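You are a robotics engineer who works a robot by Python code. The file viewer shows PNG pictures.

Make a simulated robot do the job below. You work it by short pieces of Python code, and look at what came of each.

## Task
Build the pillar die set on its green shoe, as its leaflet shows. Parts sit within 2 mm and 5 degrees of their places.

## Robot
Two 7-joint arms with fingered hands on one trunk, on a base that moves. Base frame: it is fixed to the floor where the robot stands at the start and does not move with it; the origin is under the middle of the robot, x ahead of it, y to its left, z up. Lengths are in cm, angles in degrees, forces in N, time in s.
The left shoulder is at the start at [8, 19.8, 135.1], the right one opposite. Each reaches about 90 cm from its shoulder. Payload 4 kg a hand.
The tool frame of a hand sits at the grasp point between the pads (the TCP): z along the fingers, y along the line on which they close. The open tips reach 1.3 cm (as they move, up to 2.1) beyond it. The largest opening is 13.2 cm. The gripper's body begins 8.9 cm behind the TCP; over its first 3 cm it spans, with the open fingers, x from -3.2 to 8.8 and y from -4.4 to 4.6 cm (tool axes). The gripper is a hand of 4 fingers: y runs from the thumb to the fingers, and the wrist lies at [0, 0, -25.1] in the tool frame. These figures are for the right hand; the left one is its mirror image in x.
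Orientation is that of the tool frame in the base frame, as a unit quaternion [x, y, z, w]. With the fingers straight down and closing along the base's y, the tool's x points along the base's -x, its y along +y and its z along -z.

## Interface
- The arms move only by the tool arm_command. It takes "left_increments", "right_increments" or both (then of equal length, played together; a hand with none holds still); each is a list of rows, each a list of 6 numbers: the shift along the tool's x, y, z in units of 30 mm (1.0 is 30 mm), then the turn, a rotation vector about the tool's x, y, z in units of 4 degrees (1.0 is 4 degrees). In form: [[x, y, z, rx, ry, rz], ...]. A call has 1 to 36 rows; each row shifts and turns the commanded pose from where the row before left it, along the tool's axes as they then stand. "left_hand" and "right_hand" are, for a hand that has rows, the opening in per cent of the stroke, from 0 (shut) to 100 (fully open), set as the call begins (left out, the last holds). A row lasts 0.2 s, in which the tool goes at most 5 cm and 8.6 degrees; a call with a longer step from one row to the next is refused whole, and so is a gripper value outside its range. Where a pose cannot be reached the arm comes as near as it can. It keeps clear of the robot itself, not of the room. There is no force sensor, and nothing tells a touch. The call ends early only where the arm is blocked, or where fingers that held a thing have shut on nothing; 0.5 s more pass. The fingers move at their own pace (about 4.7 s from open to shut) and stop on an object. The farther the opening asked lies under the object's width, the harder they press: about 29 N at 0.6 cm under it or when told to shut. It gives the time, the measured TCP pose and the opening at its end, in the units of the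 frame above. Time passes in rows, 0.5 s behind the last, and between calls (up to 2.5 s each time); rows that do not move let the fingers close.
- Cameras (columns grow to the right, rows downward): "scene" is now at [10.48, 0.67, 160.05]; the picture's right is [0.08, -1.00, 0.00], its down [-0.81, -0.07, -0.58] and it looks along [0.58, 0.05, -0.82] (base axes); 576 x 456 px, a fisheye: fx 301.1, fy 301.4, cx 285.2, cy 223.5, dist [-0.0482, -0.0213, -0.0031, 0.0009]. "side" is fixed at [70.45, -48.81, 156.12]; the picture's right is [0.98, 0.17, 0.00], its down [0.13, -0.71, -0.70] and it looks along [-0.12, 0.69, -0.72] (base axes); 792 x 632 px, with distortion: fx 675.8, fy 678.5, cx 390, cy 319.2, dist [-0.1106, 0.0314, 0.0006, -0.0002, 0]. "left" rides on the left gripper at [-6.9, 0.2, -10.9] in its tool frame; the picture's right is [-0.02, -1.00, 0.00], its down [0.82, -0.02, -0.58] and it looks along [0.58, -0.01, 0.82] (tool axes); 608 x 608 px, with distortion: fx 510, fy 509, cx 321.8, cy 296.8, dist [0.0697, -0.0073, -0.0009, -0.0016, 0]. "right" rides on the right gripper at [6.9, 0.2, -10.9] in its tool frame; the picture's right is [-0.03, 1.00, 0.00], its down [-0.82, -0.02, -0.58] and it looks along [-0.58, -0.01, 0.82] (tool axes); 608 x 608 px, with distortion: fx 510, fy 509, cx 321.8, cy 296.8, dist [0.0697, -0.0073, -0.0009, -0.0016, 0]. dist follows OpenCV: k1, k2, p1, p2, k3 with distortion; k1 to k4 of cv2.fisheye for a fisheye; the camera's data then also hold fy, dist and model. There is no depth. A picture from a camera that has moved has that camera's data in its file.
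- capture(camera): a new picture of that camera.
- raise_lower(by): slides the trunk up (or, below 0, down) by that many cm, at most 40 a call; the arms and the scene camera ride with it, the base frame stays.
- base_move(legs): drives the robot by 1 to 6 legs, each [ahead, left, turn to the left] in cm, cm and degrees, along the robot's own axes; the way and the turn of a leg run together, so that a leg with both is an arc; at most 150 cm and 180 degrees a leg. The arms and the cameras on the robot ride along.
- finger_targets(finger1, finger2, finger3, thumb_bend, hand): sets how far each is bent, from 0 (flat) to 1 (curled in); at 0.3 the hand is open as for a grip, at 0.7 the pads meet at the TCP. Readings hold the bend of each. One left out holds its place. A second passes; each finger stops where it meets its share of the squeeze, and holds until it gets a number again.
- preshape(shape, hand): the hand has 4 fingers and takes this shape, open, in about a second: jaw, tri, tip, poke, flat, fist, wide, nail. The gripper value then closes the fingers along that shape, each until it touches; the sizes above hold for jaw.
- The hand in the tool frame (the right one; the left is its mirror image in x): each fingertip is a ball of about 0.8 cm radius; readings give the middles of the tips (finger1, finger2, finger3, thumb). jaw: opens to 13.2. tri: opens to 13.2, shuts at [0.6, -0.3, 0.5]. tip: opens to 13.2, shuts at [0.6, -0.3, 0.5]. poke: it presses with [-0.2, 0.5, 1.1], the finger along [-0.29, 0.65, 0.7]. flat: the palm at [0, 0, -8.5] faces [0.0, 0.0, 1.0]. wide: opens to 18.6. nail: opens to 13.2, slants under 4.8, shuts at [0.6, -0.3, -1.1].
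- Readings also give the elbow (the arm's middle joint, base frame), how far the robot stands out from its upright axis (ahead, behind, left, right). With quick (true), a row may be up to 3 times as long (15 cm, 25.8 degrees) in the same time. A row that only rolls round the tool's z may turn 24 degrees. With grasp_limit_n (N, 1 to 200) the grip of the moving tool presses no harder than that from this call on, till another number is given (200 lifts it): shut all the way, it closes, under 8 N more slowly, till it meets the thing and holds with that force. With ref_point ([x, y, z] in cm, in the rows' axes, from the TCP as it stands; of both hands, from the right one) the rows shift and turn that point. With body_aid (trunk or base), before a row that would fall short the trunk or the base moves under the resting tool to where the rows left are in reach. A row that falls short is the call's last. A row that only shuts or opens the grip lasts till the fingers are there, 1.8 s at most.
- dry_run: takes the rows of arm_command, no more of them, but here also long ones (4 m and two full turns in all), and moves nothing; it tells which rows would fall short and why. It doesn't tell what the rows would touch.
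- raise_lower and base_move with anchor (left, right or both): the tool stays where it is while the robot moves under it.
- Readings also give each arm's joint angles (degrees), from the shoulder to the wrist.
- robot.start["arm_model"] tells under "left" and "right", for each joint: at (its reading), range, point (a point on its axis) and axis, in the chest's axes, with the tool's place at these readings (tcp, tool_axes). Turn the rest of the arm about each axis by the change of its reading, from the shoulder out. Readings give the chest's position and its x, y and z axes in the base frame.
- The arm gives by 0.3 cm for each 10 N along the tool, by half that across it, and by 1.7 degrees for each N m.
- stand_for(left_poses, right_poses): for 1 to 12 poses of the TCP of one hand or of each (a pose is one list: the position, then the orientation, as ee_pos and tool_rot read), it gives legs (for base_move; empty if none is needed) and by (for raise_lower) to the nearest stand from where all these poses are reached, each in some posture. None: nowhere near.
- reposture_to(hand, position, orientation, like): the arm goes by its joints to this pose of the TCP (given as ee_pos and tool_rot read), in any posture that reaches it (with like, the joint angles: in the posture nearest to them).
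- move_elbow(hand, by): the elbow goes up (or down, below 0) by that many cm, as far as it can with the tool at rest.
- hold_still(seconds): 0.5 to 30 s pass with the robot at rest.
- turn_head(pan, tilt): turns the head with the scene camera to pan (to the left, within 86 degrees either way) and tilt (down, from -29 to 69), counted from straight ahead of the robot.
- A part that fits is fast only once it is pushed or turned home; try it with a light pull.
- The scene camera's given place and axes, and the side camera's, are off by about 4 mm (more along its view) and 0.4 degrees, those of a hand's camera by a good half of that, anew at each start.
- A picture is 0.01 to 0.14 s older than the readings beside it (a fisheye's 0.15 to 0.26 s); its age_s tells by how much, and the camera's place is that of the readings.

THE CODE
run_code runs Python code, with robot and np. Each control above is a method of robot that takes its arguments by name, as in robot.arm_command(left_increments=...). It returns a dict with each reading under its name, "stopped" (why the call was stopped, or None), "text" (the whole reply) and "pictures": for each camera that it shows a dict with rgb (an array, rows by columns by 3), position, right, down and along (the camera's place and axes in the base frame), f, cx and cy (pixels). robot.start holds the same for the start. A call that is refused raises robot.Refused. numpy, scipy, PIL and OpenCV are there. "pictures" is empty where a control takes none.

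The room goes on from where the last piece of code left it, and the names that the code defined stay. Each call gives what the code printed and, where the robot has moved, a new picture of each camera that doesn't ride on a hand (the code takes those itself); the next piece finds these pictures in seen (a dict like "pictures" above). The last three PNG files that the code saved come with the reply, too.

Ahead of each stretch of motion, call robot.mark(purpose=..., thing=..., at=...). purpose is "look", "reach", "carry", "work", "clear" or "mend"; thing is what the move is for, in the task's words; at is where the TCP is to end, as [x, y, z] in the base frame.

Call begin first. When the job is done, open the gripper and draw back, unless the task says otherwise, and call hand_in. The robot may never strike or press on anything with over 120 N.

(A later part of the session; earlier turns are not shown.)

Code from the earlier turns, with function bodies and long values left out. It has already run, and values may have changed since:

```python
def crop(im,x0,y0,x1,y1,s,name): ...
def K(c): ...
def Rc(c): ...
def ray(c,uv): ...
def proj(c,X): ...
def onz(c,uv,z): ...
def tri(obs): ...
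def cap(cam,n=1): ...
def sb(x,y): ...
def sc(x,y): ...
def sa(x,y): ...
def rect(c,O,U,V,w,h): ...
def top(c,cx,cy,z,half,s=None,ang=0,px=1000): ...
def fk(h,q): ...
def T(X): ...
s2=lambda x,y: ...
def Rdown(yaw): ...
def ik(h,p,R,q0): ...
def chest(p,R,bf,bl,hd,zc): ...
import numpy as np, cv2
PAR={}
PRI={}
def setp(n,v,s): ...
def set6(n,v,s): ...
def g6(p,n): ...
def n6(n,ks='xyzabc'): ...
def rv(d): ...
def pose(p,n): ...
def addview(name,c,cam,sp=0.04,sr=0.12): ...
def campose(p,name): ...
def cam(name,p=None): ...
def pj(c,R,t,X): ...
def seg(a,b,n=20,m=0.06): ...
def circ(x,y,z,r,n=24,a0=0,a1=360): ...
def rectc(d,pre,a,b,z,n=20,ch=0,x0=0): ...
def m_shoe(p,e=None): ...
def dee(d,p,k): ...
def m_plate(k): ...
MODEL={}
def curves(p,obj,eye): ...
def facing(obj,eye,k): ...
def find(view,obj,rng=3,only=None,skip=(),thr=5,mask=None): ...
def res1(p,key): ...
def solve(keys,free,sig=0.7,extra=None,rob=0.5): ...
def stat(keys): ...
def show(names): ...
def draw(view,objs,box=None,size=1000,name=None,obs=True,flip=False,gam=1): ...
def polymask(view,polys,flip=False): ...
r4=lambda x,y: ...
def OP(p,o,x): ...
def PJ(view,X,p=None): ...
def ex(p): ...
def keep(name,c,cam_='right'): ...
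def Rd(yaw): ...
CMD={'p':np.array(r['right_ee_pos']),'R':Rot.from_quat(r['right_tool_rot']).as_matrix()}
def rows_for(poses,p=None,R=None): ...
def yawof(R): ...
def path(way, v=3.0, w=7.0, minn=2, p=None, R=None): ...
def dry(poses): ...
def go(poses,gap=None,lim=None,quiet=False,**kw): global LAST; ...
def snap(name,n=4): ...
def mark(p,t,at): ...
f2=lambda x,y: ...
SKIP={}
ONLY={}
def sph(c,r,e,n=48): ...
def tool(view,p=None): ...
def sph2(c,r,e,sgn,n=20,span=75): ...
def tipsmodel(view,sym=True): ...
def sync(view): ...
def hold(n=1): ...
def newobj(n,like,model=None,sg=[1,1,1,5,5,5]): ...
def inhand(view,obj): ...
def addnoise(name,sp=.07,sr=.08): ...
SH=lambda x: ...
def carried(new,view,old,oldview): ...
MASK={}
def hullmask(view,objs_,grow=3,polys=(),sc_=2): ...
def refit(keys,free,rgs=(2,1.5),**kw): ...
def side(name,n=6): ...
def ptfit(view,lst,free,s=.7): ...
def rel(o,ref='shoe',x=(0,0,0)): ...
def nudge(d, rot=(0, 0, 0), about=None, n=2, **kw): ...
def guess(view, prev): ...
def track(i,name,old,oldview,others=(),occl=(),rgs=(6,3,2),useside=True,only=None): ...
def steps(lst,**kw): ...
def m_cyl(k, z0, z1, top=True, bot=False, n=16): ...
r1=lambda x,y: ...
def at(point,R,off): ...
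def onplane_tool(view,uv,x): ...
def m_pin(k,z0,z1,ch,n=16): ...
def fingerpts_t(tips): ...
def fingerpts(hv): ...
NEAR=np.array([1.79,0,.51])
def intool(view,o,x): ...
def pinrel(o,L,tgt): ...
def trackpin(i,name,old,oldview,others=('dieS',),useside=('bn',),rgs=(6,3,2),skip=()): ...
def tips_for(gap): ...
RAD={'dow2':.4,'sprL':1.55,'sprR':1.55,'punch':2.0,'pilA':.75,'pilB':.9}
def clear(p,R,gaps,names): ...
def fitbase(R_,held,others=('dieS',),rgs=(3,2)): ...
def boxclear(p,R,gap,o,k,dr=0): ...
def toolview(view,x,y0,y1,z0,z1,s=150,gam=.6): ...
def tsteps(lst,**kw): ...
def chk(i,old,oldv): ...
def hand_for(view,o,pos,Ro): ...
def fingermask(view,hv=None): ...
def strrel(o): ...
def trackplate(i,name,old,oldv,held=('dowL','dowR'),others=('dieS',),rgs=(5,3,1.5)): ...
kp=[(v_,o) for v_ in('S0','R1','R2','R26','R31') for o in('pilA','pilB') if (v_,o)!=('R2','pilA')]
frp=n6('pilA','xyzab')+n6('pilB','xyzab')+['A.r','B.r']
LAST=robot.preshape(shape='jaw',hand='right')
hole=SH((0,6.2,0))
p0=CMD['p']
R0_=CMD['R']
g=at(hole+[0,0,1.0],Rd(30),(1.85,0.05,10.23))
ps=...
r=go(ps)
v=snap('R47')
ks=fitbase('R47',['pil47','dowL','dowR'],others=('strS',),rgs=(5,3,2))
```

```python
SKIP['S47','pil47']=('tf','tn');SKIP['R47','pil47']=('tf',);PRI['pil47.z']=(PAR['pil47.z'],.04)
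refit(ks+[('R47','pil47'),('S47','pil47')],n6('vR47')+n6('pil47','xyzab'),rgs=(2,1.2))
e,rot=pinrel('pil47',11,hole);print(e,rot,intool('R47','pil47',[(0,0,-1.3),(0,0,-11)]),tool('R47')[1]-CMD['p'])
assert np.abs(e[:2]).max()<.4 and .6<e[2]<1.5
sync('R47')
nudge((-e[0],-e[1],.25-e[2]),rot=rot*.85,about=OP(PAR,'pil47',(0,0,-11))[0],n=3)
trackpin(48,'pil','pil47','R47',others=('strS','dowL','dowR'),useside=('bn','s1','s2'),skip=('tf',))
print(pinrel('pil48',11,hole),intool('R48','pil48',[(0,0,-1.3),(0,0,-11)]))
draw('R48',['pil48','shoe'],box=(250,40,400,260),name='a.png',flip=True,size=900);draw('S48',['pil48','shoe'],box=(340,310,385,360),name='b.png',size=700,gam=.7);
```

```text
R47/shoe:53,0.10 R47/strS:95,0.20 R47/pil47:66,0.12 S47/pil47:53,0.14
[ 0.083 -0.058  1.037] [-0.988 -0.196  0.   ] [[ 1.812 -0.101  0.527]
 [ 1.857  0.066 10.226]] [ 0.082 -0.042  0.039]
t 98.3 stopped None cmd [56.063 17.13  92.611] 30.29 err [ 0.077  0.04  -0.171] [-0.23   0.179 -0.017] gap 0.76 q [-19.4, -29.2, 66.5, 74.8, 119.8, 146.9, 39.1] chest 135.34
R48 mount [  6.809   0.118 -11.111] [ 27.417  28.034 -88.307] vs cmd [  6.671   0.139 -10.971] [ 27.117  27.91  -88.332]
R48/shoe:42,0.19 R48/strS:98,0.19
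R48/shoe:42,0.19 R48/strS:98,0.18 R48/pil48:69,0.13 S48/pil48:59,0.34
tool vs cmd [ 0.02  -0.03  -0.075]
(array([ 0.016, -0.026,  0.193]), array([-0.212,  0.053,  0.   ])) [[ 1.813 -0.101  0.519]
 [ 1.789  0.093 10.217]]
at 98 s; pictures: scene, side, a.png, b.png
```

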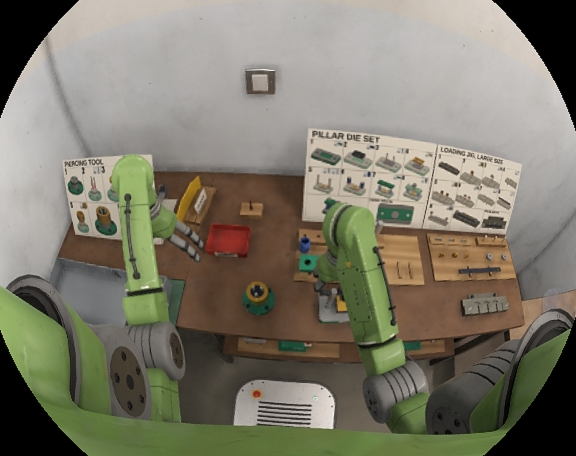

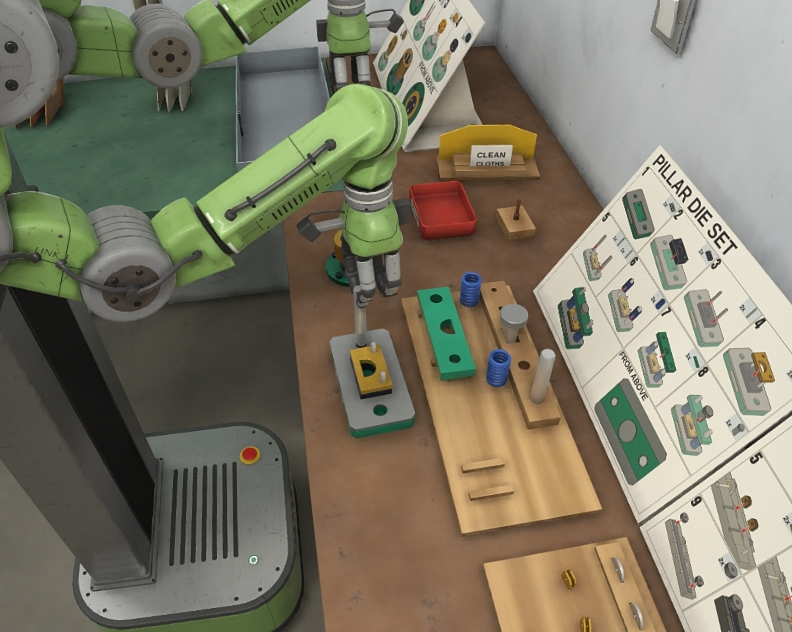

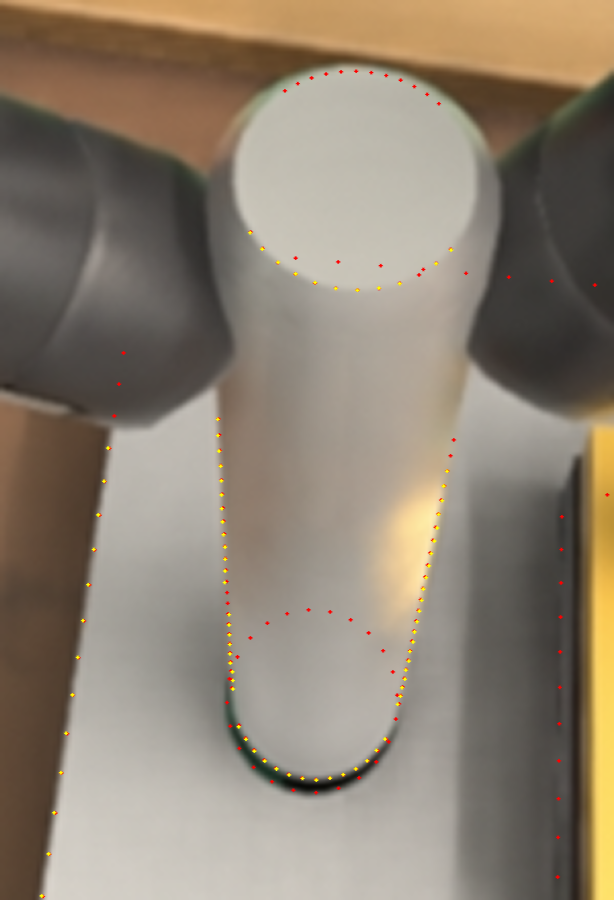

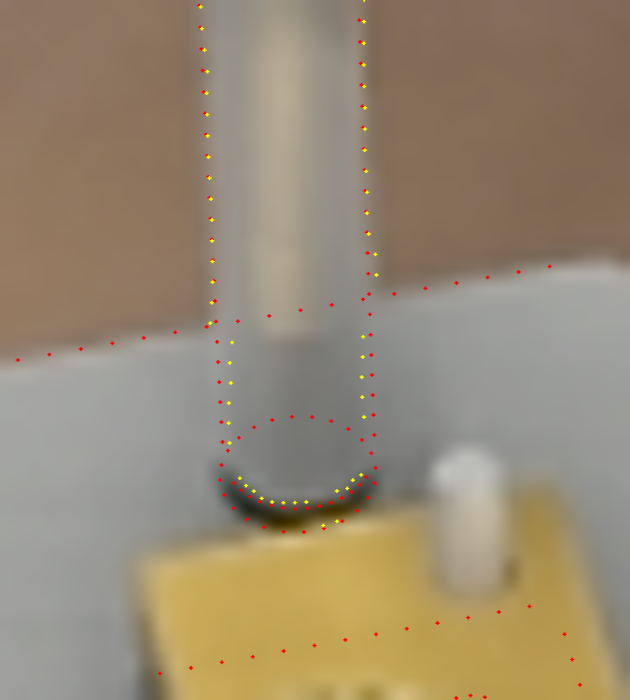

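```python
def m_floor(p,e): return {'L':circ(0,6.2,-p['s.hd'],p['s.rL'],14,-10,70),'R':circ(0,-6.2,-p['s.hd'],p['s.rR'],14,-85,5)}
setp('s.hd',1.8,.3);set6('floor',g6(PAR,'shoe'),[1]*6);MODEL['floor']=m_floor
ONLY['R24','floor']=('R',);ONLY['R17','floor']=('L',)
for k in(('R24','floor'),('R17','floor')): find(*k,rng=5,only=ONLY[k],thr=1.5);solve([k],['s.hd'],rob=2);show(['s.hd'])
draw('R24',['floor'],box=(130,30,260,160),name='b.png',flip=True,size=600)
steps([(-.015,.02,-.2),(0,0,-.3),(0,0,-.45),(0,0,-.45),(0,0,-.4),(0,0,-.25),(0,0,-.2)])
MODEL['pil48']=m_pin('A',3.5,8.6,.18,24)
trackpin(49,'pil','pil48','R48',others=('strS','dowL','dowR'),useside=('s1','s2'),skip=('tf','bn'))
print(pinrel('pil49',11,hole),intool('R49','pil49',[(0,0,-1.3),(0,0,-11)]))
draw('R49',['pil49','shoe'],box=(0,0,608,400),name='a.png',flip=True,size=1216);
```

```text
s.hd=1.791(0.021)
s.hd=1.794(0.016)
t 100.0 stopped None cmd [56.041 17.143 90.361] 30.29 err [-0.051  0.157  0.099] [-0.2    0.068 -0.016] gap 0.81 q [-19.5, -27.4, 61.1, 76.5, 123.2, 142.6, 42.6] chest 135.45
R49 mount [  6.904   0.053 -11.114] [ 27.358  28.099 -88.294] vs cmd [  6.837   0.241 -11.234] [ 27.122  28.083 -88.292]
R49/shoe:27,0.15 R49/strS:87,0.19
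R49/shoe:27,0.14 R49/strS:87,0.21 R49/pil49:57,0.16 S49/pil49:30,0.14
tool vs cmd [-0.047  0.029  0.158]
(array([-0.031, -0.007, -1.825]), array([ 0.28 , -0.047,  0.   ])) [[ 1.792 -0.102  0.516]
 [ 1.819  0.027 10.215]]
at 100 s; pictures: scene, side, b.png, a.png
```

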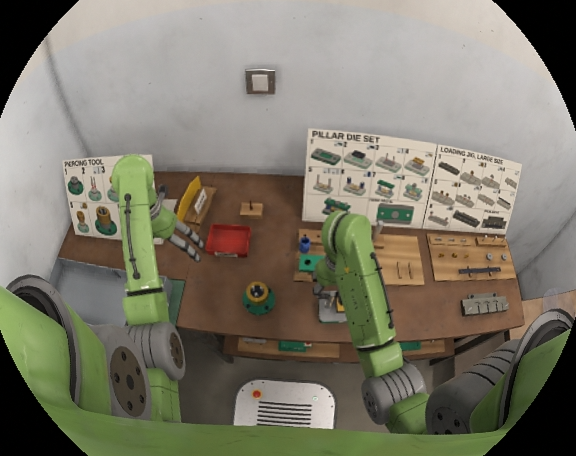

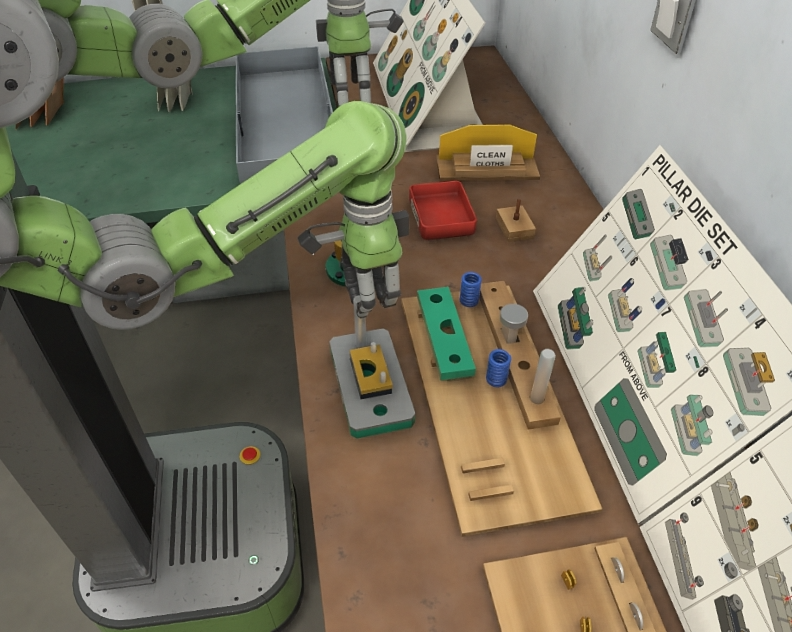

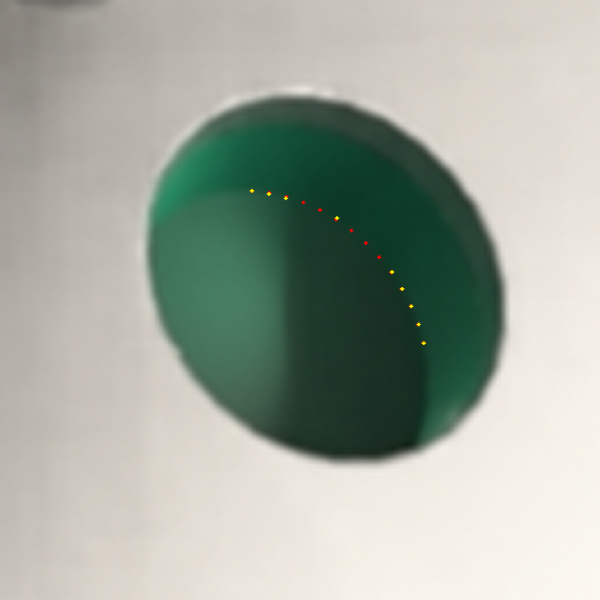

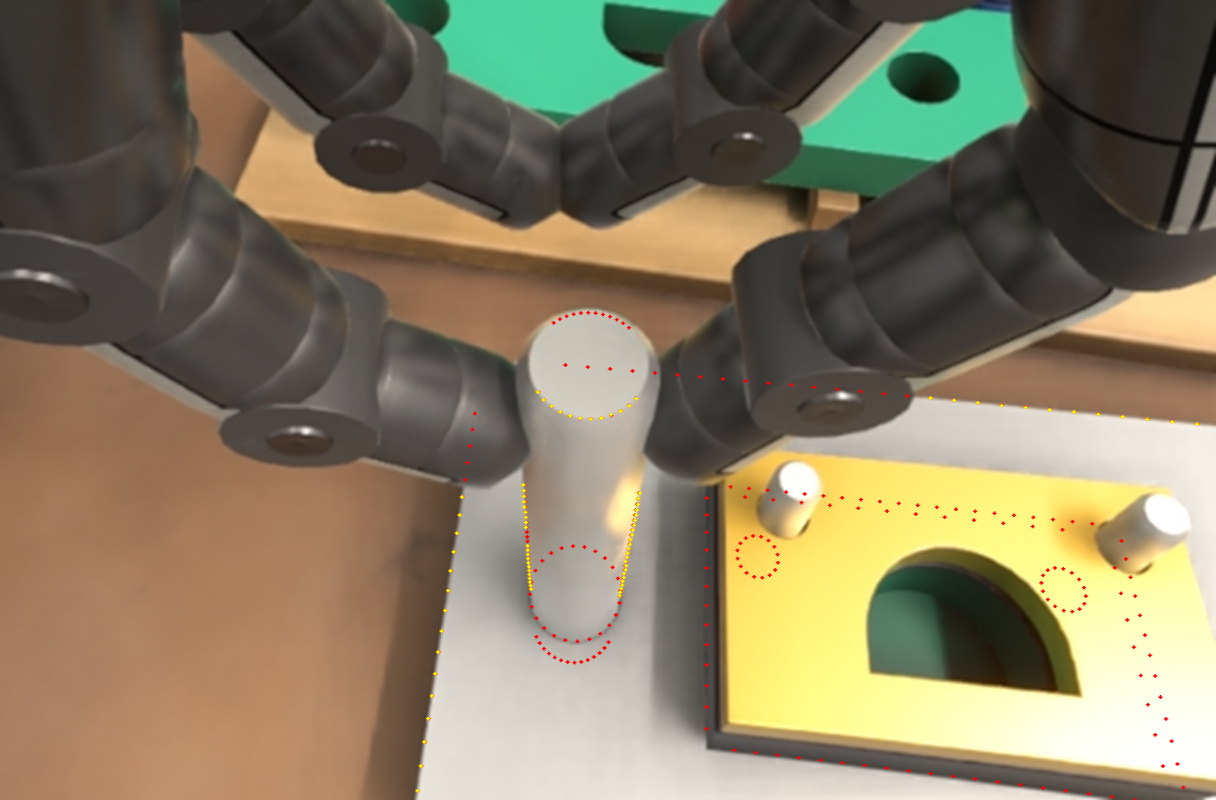

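```python
mark('clear','thin pillar',CMD['p']+[0,0,3])
steps([(0,0,.1),(0,0,.05),(0,0,0),(0,0,0)],gap=3.2);print(LAST['right_fingertips'])
v=snap('R50');v['near']=True;guess('R50','R49');side('S50',8)
newobj('pilL','pil49',sg=[.3,.3,.1,2,2,1])
ks=fitbase('R50',['pilL','dowL','dowR'],others=('strS',),rgs=(5,3,2));SKIP['R50','pilL']=('bn','tf');ONLY['S50','pilL']=('s1','s2')
refit(ks+[('R50','pilL'),('S50','pilL')],n6('vR50')+n6('pilL','xyzab'),rgs=(4,2,1.2));print(rel('pilL')[0],pinrel('pilL',11,hole))
RAD.update(pilL=.8,pilA=.8,pilB=.95)
sync('R50');p0=CMD['p'];R0_=CMD['R']
g=at(OP(PAR,'pilB',(0,0,-1.3))[0],Rd(30),NEAR);mark('reach','thick pillar',g)
ps=path([(p0+[0,0,3.0],R0_),(p0+[2.5,-.6,5],Rd(30)),(g+[-3,.8,4.4],Rd(30)),(g+[0,0,2.8],Rd(30))],v=2.8);print(len(ps));dry(ps)
cl=[min(clear(p,R,(3.2,),['pilL','pilB']).values()) for p,R in ps];print(cl)
assert min(cl)>.5 and LAST['right_finger_gap']>2.8
r=go(ps)
v=snap('R51');v['near']=True;side('S51',10)
SKIP['R51','pilB']=('bn',);refit([('R51','pilB')],n6('vR51'),rgs=(5,3,1.2));print(tool('R51')[1]-CMD['p'],intool('R51','pilB',[(0,0,-1.3)]))
draw('R51',['pilB','sprR','punch'],box=(0,0,608,608),name='a.png',flip=True,size=1216);
```

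```text
t 101.2 stopped None cmd [56.041 17.143 90.511] 30.29 err [-0.121  0.007 -0.001] [-0.26   0.29  -0.018] gap 3.23 q [-19.5, -27.5, 61.1, 76.6, 123.1, 142.6, 42.6] chest 135.43
[[1.83, 2.27, 0.53], [-1.77, 2.24, 0.5], [-1.8, -2.17, 0.52], [1.86, -2.55, 0.51]]
R50 mount [  6.971   0.164 -10.868] [ 27.433  28.208 -88.263] vs cmd [  6.999   0.248 -10.914] [ 27.068  27.976 -88.316]
R50/shoe:30,0.12 R50/strS:87,0.19
R50/shoe:30,0.11 R50/strS:87,0.20 R50/pilL:55,0.17 S50/pilL:24,0.28
[-0.029  6.206  9.187] (array([-0.033, -0.007, -1.813]), array([ 0.07, -0.02,  0.  ]))
13
every row is in reach
right fingertips at the last pose, as now bent (base frame): [[79.3, 12.1, 93.5], [82.5, 13.9, 93.5], [84.8, 9.9, 93.5], [81.7, 7.9, 93.5]]
[0.63, 1.3, 2.76, 3.54, 5.26, 7.61, 8.15, 5.62, 3.35, 2.25, 2.3, 1.39, 1.24]
t 104.2 stopped None cmd [81.963 10.94  94.001] 30.0 err [0.227 0.06  0.009] [ 0.162  0.281 -0.204] gap 3.21 q [3.8, 28.0, 35.8, 38.4, 134.5, 128.0, 30.3] chest 135.41
R51 mount [  7.076   0.066 -10.86 ] [ 27.391  28.12  -88.214] vs cmd [  6.818  -0.024 -10.889] [ 27.442  27.846 -88.525]
R51/pilB:65,0.12
[ 0.218 -0.009 -0.113] [[1.969 0.1   3.201]]
at 104 s; pictures: scene, side, a.png
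```

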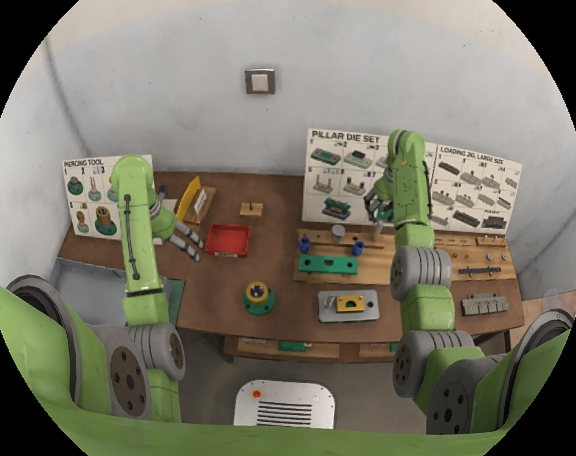

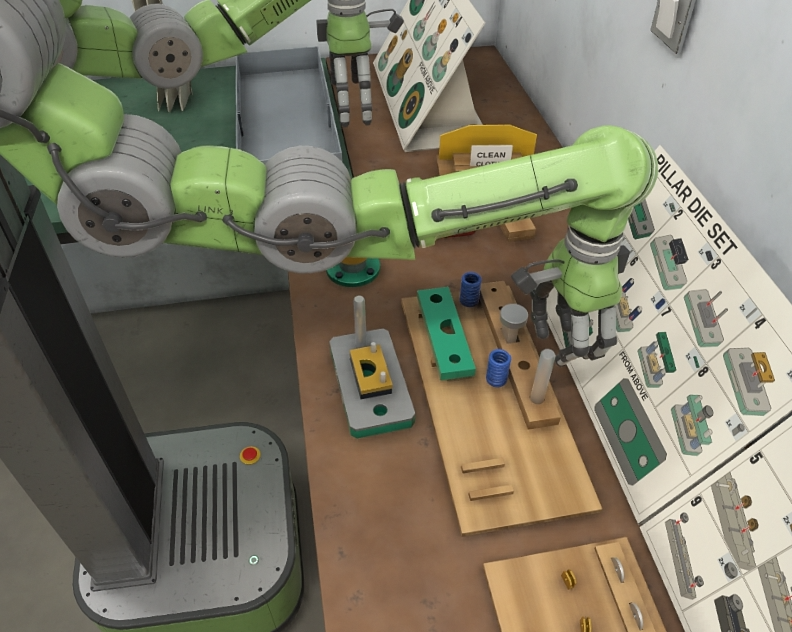

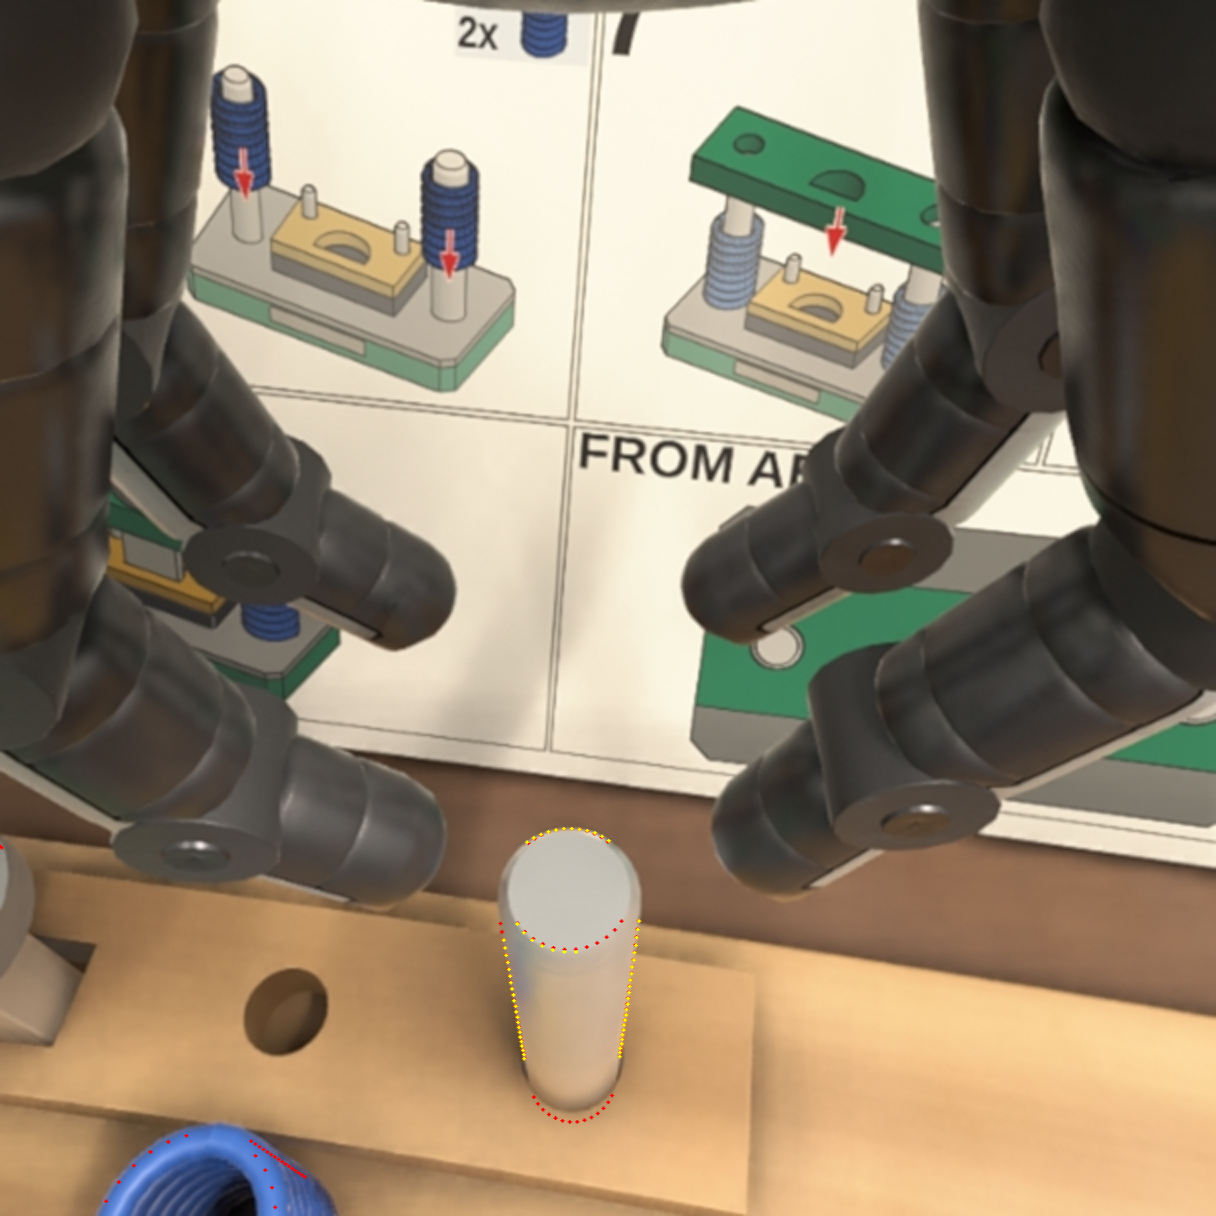

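```python
sync('R51')
g=at(OP(PAR,'pilB',(0,0,-1.3))[0],CMD['R'],NEAR+[.03,0,0])
r=go(path([(g,CMD['R'])],v=1.5))
v=snap('R52');v['near']=True;guess('R52','R51')
SKIP['R52','pilB']=('bn',);MASK['R52','pilB']=fingermask('R52')
refit([('R52','pilB')],n6('vR52'),rgs=(5,2,1.2));e=intool('R52','pilB',[(0,0,-1.3),(0,0,-11)]);print(tool('R52')[1]-CMD['p'],e)
draw('R52',['pilB'],box=(0,0,608,400),name='b.png',flip=True,size=900);
assert abs(e[0,0]-1.8)<.15 and abs(e[0,1])<.2
r=go(hold(1),gap=0,lim=13);print(r['right_fingertips'],r['right_bend'])
v=snap('R53');v['near']=True;guess('R53','R52')
carried('pil53','R53','pilB','R52');MODEL['pil53']=m_pin('B',3.5,8.6,.2,24);SKIP['R53','pil53']=('bn','tf');PRI['pil53.z']=(PAR['pil53.z'],.03)
refit([('R53','pil53')],n6('pil53','xyzab'),rgs=(8,3,1.2));print(intool('R53','pil53',[(0,0,-1.3),(0,0,-11)]))
draw('R53',['pil53'],box=(0,0,608,400),name='a.png',flip=True,size=900);
```

```text
t 105.4 stopped None cmd [81.993 10.95  91.198] 29.84 err [-0.123  0.14   0.162] [0.175 0.017 0.066] gap 3.21 q [3.6, 27.9, 32.0, 39.4, 137.6, 123.1, 33.4] chest 135.41
R52 mount [  6.882   0.045 -10.947] [ 27.324  28.143 -88.206] vs cmd [  6.933   0.19  -11.1  ] [ 27.517  28.058 -88.179]
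R52/pilB:64,0.12
[-0.028  0.046  0.102] [[ 1.819 -0.051  0.61 ]
 [ 1.813 -0.101 10.309]]
t 107.9 stopped None cmd [81.993 10.95  91.198] 29.84 err [0.007 0.07  0.032] [ 0.094 -0.123  0.066] gap 0.92 q [3.6, 27.9, 31.9, 39.4, 137.6, 122.9, 33.5] chest 135.41
[[1.8, 1.4, 0.48], [-1.74, 0.52, 0.41], [-1.87, -0.47, 0.44], [1.81, -1.47, 0.49]] [0.66, 0.71, 0.71, 0.65]
R53 mount [  6.851   0.205 -10.886] [ 27.514  28.018 -88.193] vs cmd [  6.839   0.251 -10.899] [ 27.663  28.101 -88.108]
R53/pil53:54,0.09
[[ 1.814 -0.012  0.606]
 [ 1.87  -0.055 10.306]]
at 108 s; pictures: scene, side, b.png, a.png
```

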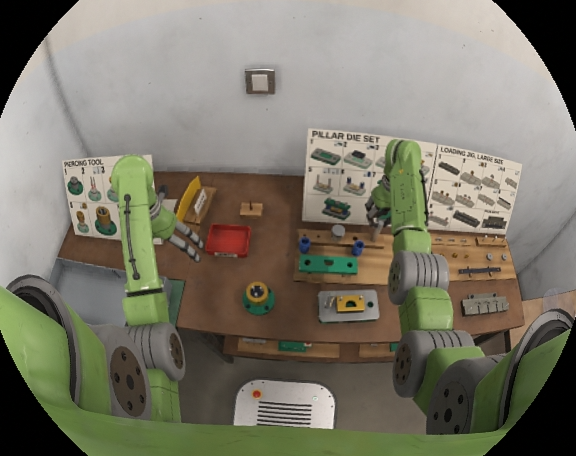

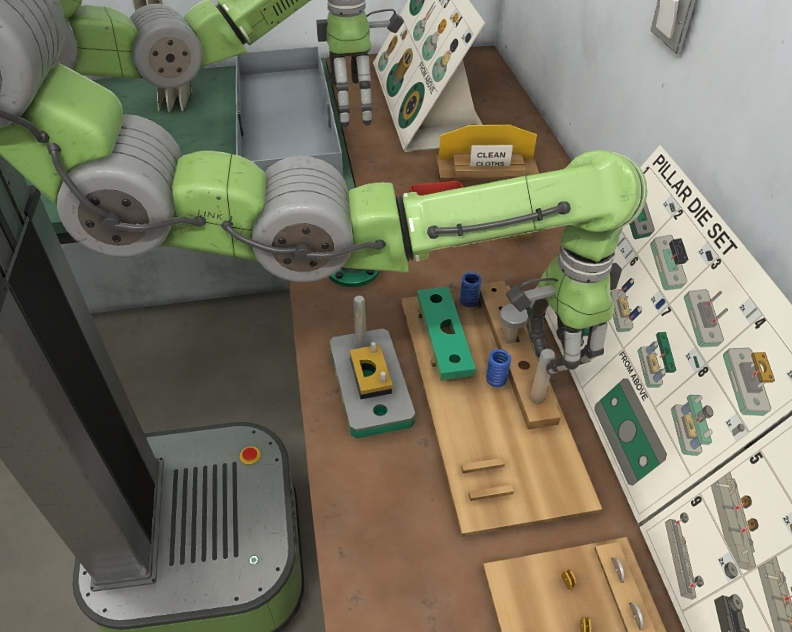

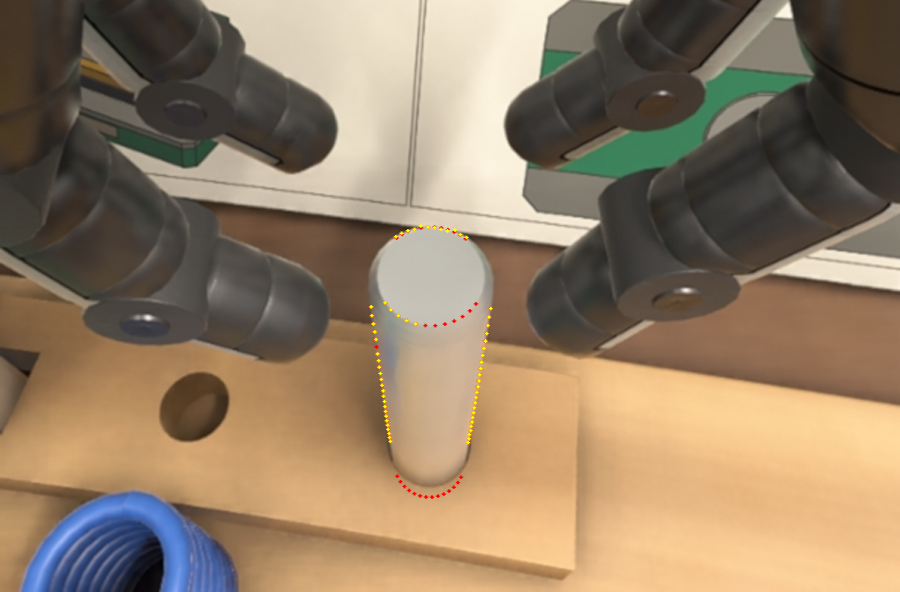

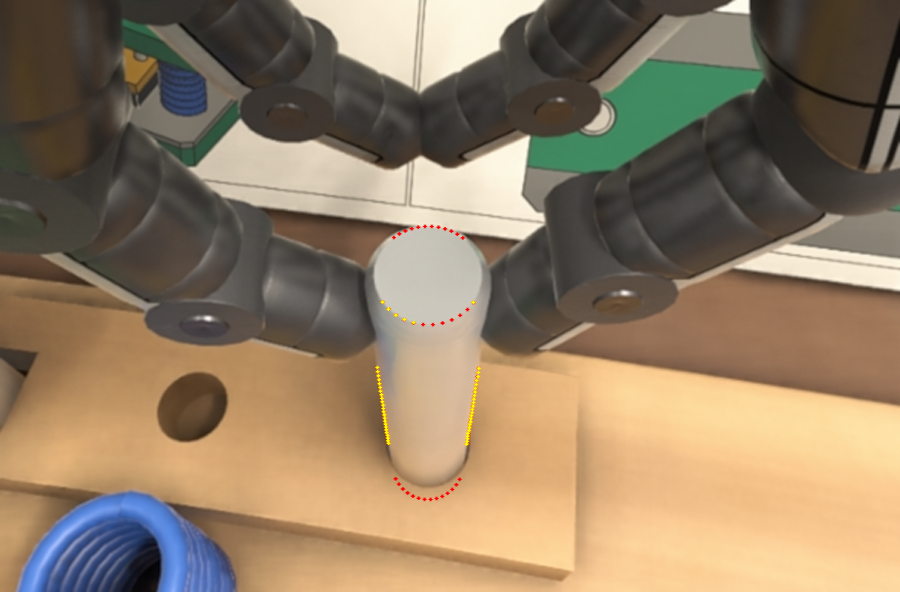

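```python
hole=SH((0,-6.2,0));sync('R52');p0=CMD['p'];R0_=CMD['R']
g=at(hole+[0,0,1.0],Rd(30),(1.85,-0.05,10.3));mark('carry','thick pillar',g-[0,0,2.8])
ps=path([(p0+[0,0,2.4],R0_),(p0+[-1,-.2,4.4],R0_),(g+[2,.5,2.0],Rd(30)),(g,Rd(30))],v=2.2);print(len(ps));dry(ps)
r=go(ps);print(r['right_fingertips'])
v=snap('R54');v['near']=True;side('S54',10)
MODEL['pil53']=m_pin('B',3.5,10.6,.18,24)
carried('pil54','R54','pil53','R53')
ks=fitbase('R54',['pil54','dowL','dowR','pilL'],others=('strS',),rgs=(5,3,2));carried('pil54','R54','pil53','R53')
SKIP['S54','pil54']=('tf','tn');SKIP['R54','pil54']=('tf',);PRI['pil54.z']=(PAR['pil54.z'],.04)
refit(ks+[('R54','pil54'),('S54','pil54')],n6('vR54')+n6('pil54','xyzab'),rgs=(2,1.2))
e,rot=pinrel('pil54',11,hole);print(e,rot,intool('R54','pil54',[(0,0,-1.3),(0,0,-11)]),tool('R54')[1]-CMD['p'])
draw('R54',['pil54','strS','shoe'],box=(0,0,608,400),name='a.png',flip=True,size=1216);draw('S54',['pil54'],name='b.png',size=800);
```

```text
14
every row is in reach
right fingertips at the last pose, as now bent (base frame): [[58.8, 6.1, 92.9], [62.4, 7.1, 93.0], [62.9, 6.2, 93.0], [60.2, 3.5, 92.9]]
t 111.7 stopped None cmd [61.121  5.768 93.428] 30.0 err [-0.201  0.012 -0.158] [ 0.332  0.089 -0.093] gap 0.92 q [2.4, -32.6, 69.2, 76.4, 119.7, 148.5, 16.9] chest 135.48
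[[1.8, 1.4, 0.48], [-1.74, 0.52, 0.41], [-1.87, -0.47, 0.44], [1.81, -1.47, 0.49]]
R54 mount [  6.871   0.103 -10.97 ] [ 27.394  28.085 -88.281] vs cmd [  7.056   0.161 -10.802] [ 27.704  27.933 -88.457]
R54/shoe:22,0.16 R54/strS:89,0.24
R54/shoe:22,0.13 R54/strS:84,0.24 R54/pil54:61,0.13 S54/pil54:61,0.09
[-0.141  0.039  0.884] [-0.037  0.004  0.   ] [[ 1.818 -0.008  0.59 ]
 [ 1.835 -0.054 10.29 ]] [-0.147 -0.086 -0.122]
at 112 s; pictures: scene, side, a.png, b.png
```

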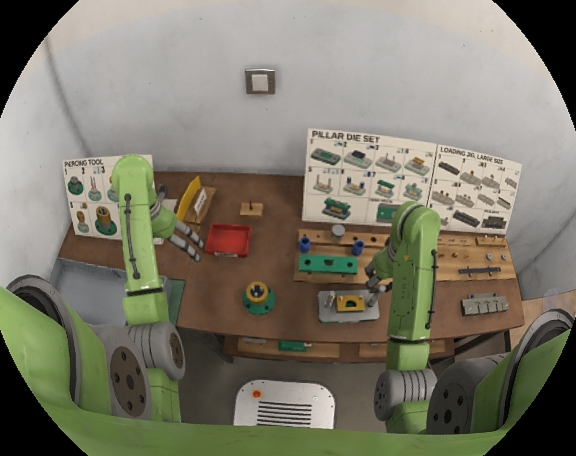

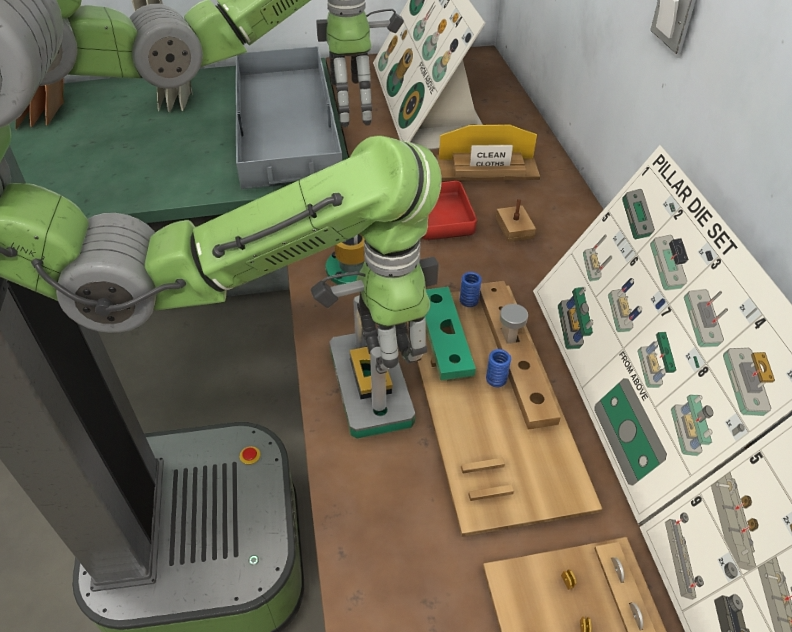

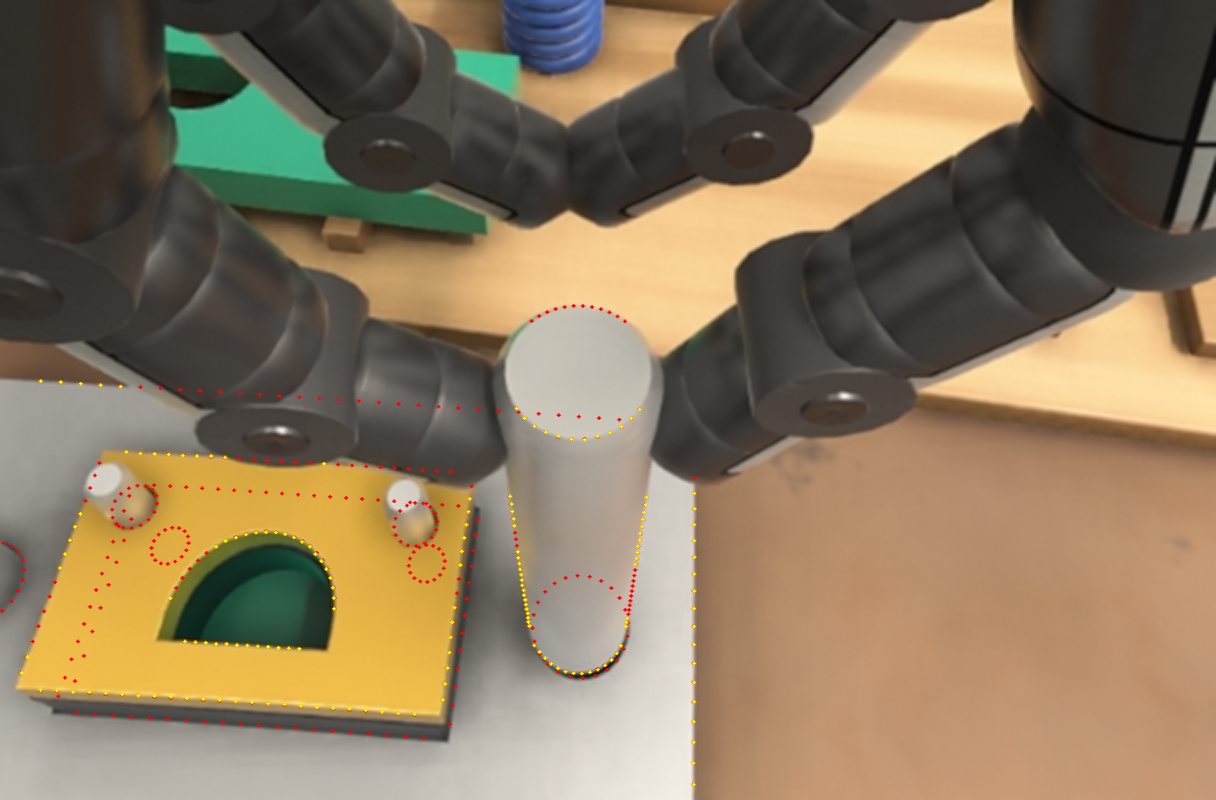

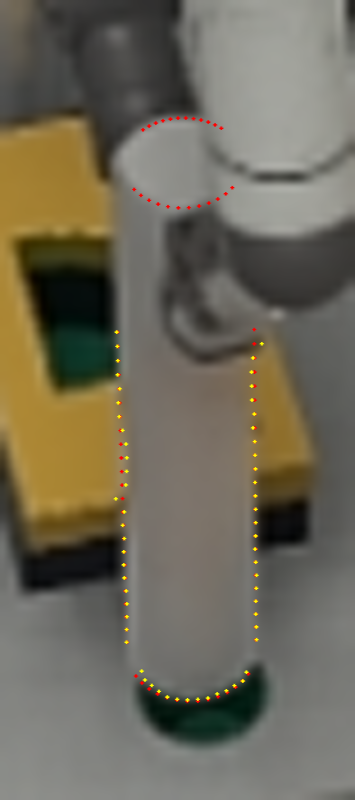

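```python
sync('R54')
nudge((-e[0],-e[1],.22-e[2]),n=2)
trackpin(55,'pil','pil54','R54',others=('strS','dowL','dowR','pilL'),useside=('bn','s1','s2'),skip=('tf',))
e,rot=pinrel('pil55',11,hole);print(e,rot,intool('R55','pil55',[(0,0,-1.3),(0,0,-11)]))
draw('R55',['pil55','shoe'],box=(250,40,400,260),name='b.png',flip=True,size=700)
assert np.hypot(*e[:2])<.13 and .05<e[2]<.45
steps([(-e[0],-e[1],.05-e[2]),(0,0,-.3),(0,0,-.45),(0,0,-.45),(0,0,-.4),(0,0,-.25),(0,0,-.2)])
MODEL['pil55']=m_pin('B',3.5,8.6,.18,24)
trackpin(56,'pil','pil55','R55',others=('strS','dowL','dowR','pilL'),useside=('s1','s2'),skip=('tf','bn'))
print(pinrel('pil56',11,hole),intool('R56','pil56',[(0,0,-1.3),(0,0,-11)]))
draw('R56',['pil56','shoe'],box=(0,0,608,400),name='a.png',flip=True,size=1216);
```

```text
t 112.6 stopped None cmd [61.119  5.703 92.641] 29.89 err [ 0.181 -0.023 -0.021] [-0.07  -0.113  0.019] gap 0.92 q [2.6, -31.4, 67.4, 76.5, 120.8, 147.1, 17.8] chest 135.48
R55 mount [  6.947   0.337 -10.99 ] [ 27.288  27.981 -88.355] vs cmd [  6.814   0.246 -10.96 ] [ 27.252  28.112 -88.29 ]
R55/shoe:27,0.25 R55/strS:86,0.26
R55/shoe:27,0.22 R55/strS:84,0.24 R55/pil55:66,0.09 S55/pil55:62,0.21
tool vs cmd [ 0.122 -0.044  0.032]
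[ 0.179 -0.107  0.259] [ 0.06   0.518 -0.   ] [[ 1.821 -0.008  0.584]
 [ 1.75  -0.052 10.284]]
Traceback (most recent call last):
  File "code72", line 7, in <module>
    assert np.hypot(*e[:2])<.13 and .05<e[2]<.45
           ^^^^^^^^^^^^^^^^^^^^^^^^^^^^^^^^^^^^^
AssertionError
at 113 s; pictures: scene, side, b.png
```

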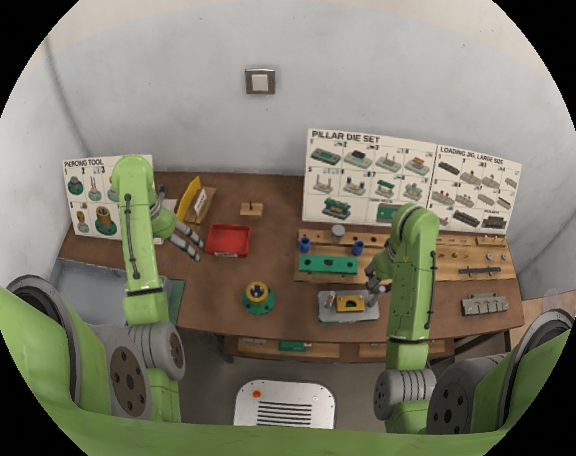

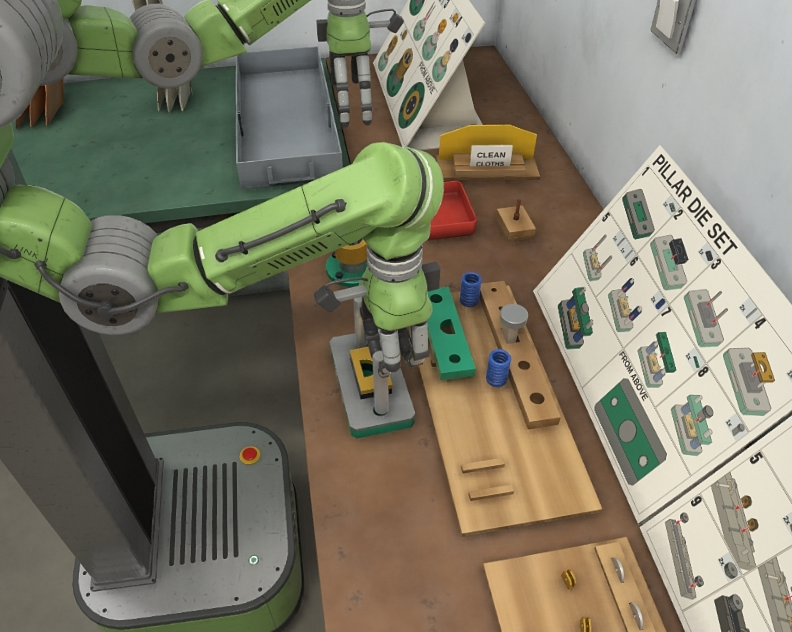

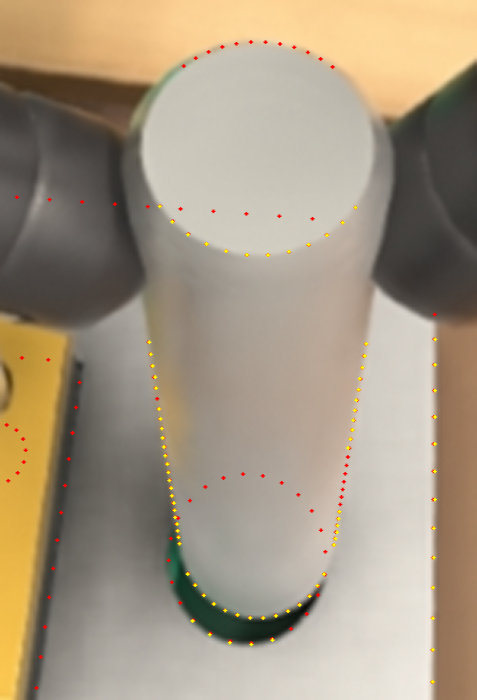

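```python
steps([(-.13,.08,-.1)])
trackpin(56,'pil','pil55','R55',others=('strS','dowL','dowR','pilL'),useside=('bn','s1','s2'),skip=('tf',))
e,rot=pinrel('pil56',11,hole);print(e,rot,intool('R56','pil56',[(0,0,-1.3),(0,0,-11)]))
draw('R56',['pil56','shoe'],box=(250,40,400,260),name='b.png',flip=True,size=700)
assert np.hypot(*e[:2])<.14 and -.05<e[2]<.45
steps([(-.7*e[0],-.7*e[1],-e[2]),(0,0,-.25),(0,0,-.45),(0,0,-.45),(0,0,-.4),(0,0,-.25),(0,0,-.2)])
MODEL['pil56']=m_pin('B',3.5,8.6,.18,24)
trackpin(57,'pil','pil56','R56',others=('strS','dowL','dowR','pilL'),useside=('s1','s2'),skip=('tf','bn'))
print(pinrel('pil57',11,hole),intool('R57','pil57',[(0,0,-1.3),(0,0,-11)]))
draw('R57',['pil57','shoe'],box=(0,0,608,400),name='a.png',flip=True,size=1216);
```

```text
t 113.1 stopped None cmd [60.967  5.724 92.541] 29.89 err [0.073 0.106 0.179] [-0.07  -0.113  0.019] gap 0.92 q [2.4, -31.7, 67.2, 76.9, 120.9, 147.0, 18.1] chest 135.48
R56 mount [  6.848   0.129 -10.75 ] [ 27.398  28.009 -88.289] vs cmd [  6.744   0.205 -10.92 ] [ 27.361  28.14  -88.223]
R56/shoe:23,0.11 R56/strS:79,0.24
R56/shoe:24,0.12 R56/strS:79,0.23 R56/pil56:62,0.11 S56/pil56:58,0.20
tool vs cmd [ 0.135 -0.018  0.068]
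[-0.021  0.007  0.195] [-0.043 -0.033  0.   ] [[ 1.819 -0.009  0.582]
 [ 1.85  -0.032 10.282]]
t 114.8 stopped None cmd [60.983  5.725 90.347] 29.89 err [0.247 0.125 0.203] [-0.07  -0.113  0.019] gap 0.93 q [2.4, -29.8, 61.9, 78.3, 124.2, 142.8, 21.3] chest 135.49
R57 mount [  7.031   0.212 -10.94 ] [ 27.454  27.967 -88.4  ] vs cmd [  6.766   0.218 -11.135] [ 27.417  28.098 -88.334]
R57/shoe:14,0.11 R57/strS:68,0.24
R57/shoe:14,0.11 R57/strS:68,0.24 R57/pil57:54,0.11 S57/pil57:44,0.08
tool vs cmd [ 0.11  -0.033  0.239]
(array([-0.002,  0.015, -1.828]), array([-0.13 ,  0.062,  0.   ])) [[ 1.802 -0.013  0.582]
 [ 1.81  -0.039 10.282]]
at 115 s; pictures: scene, side, b.png, a.png
```

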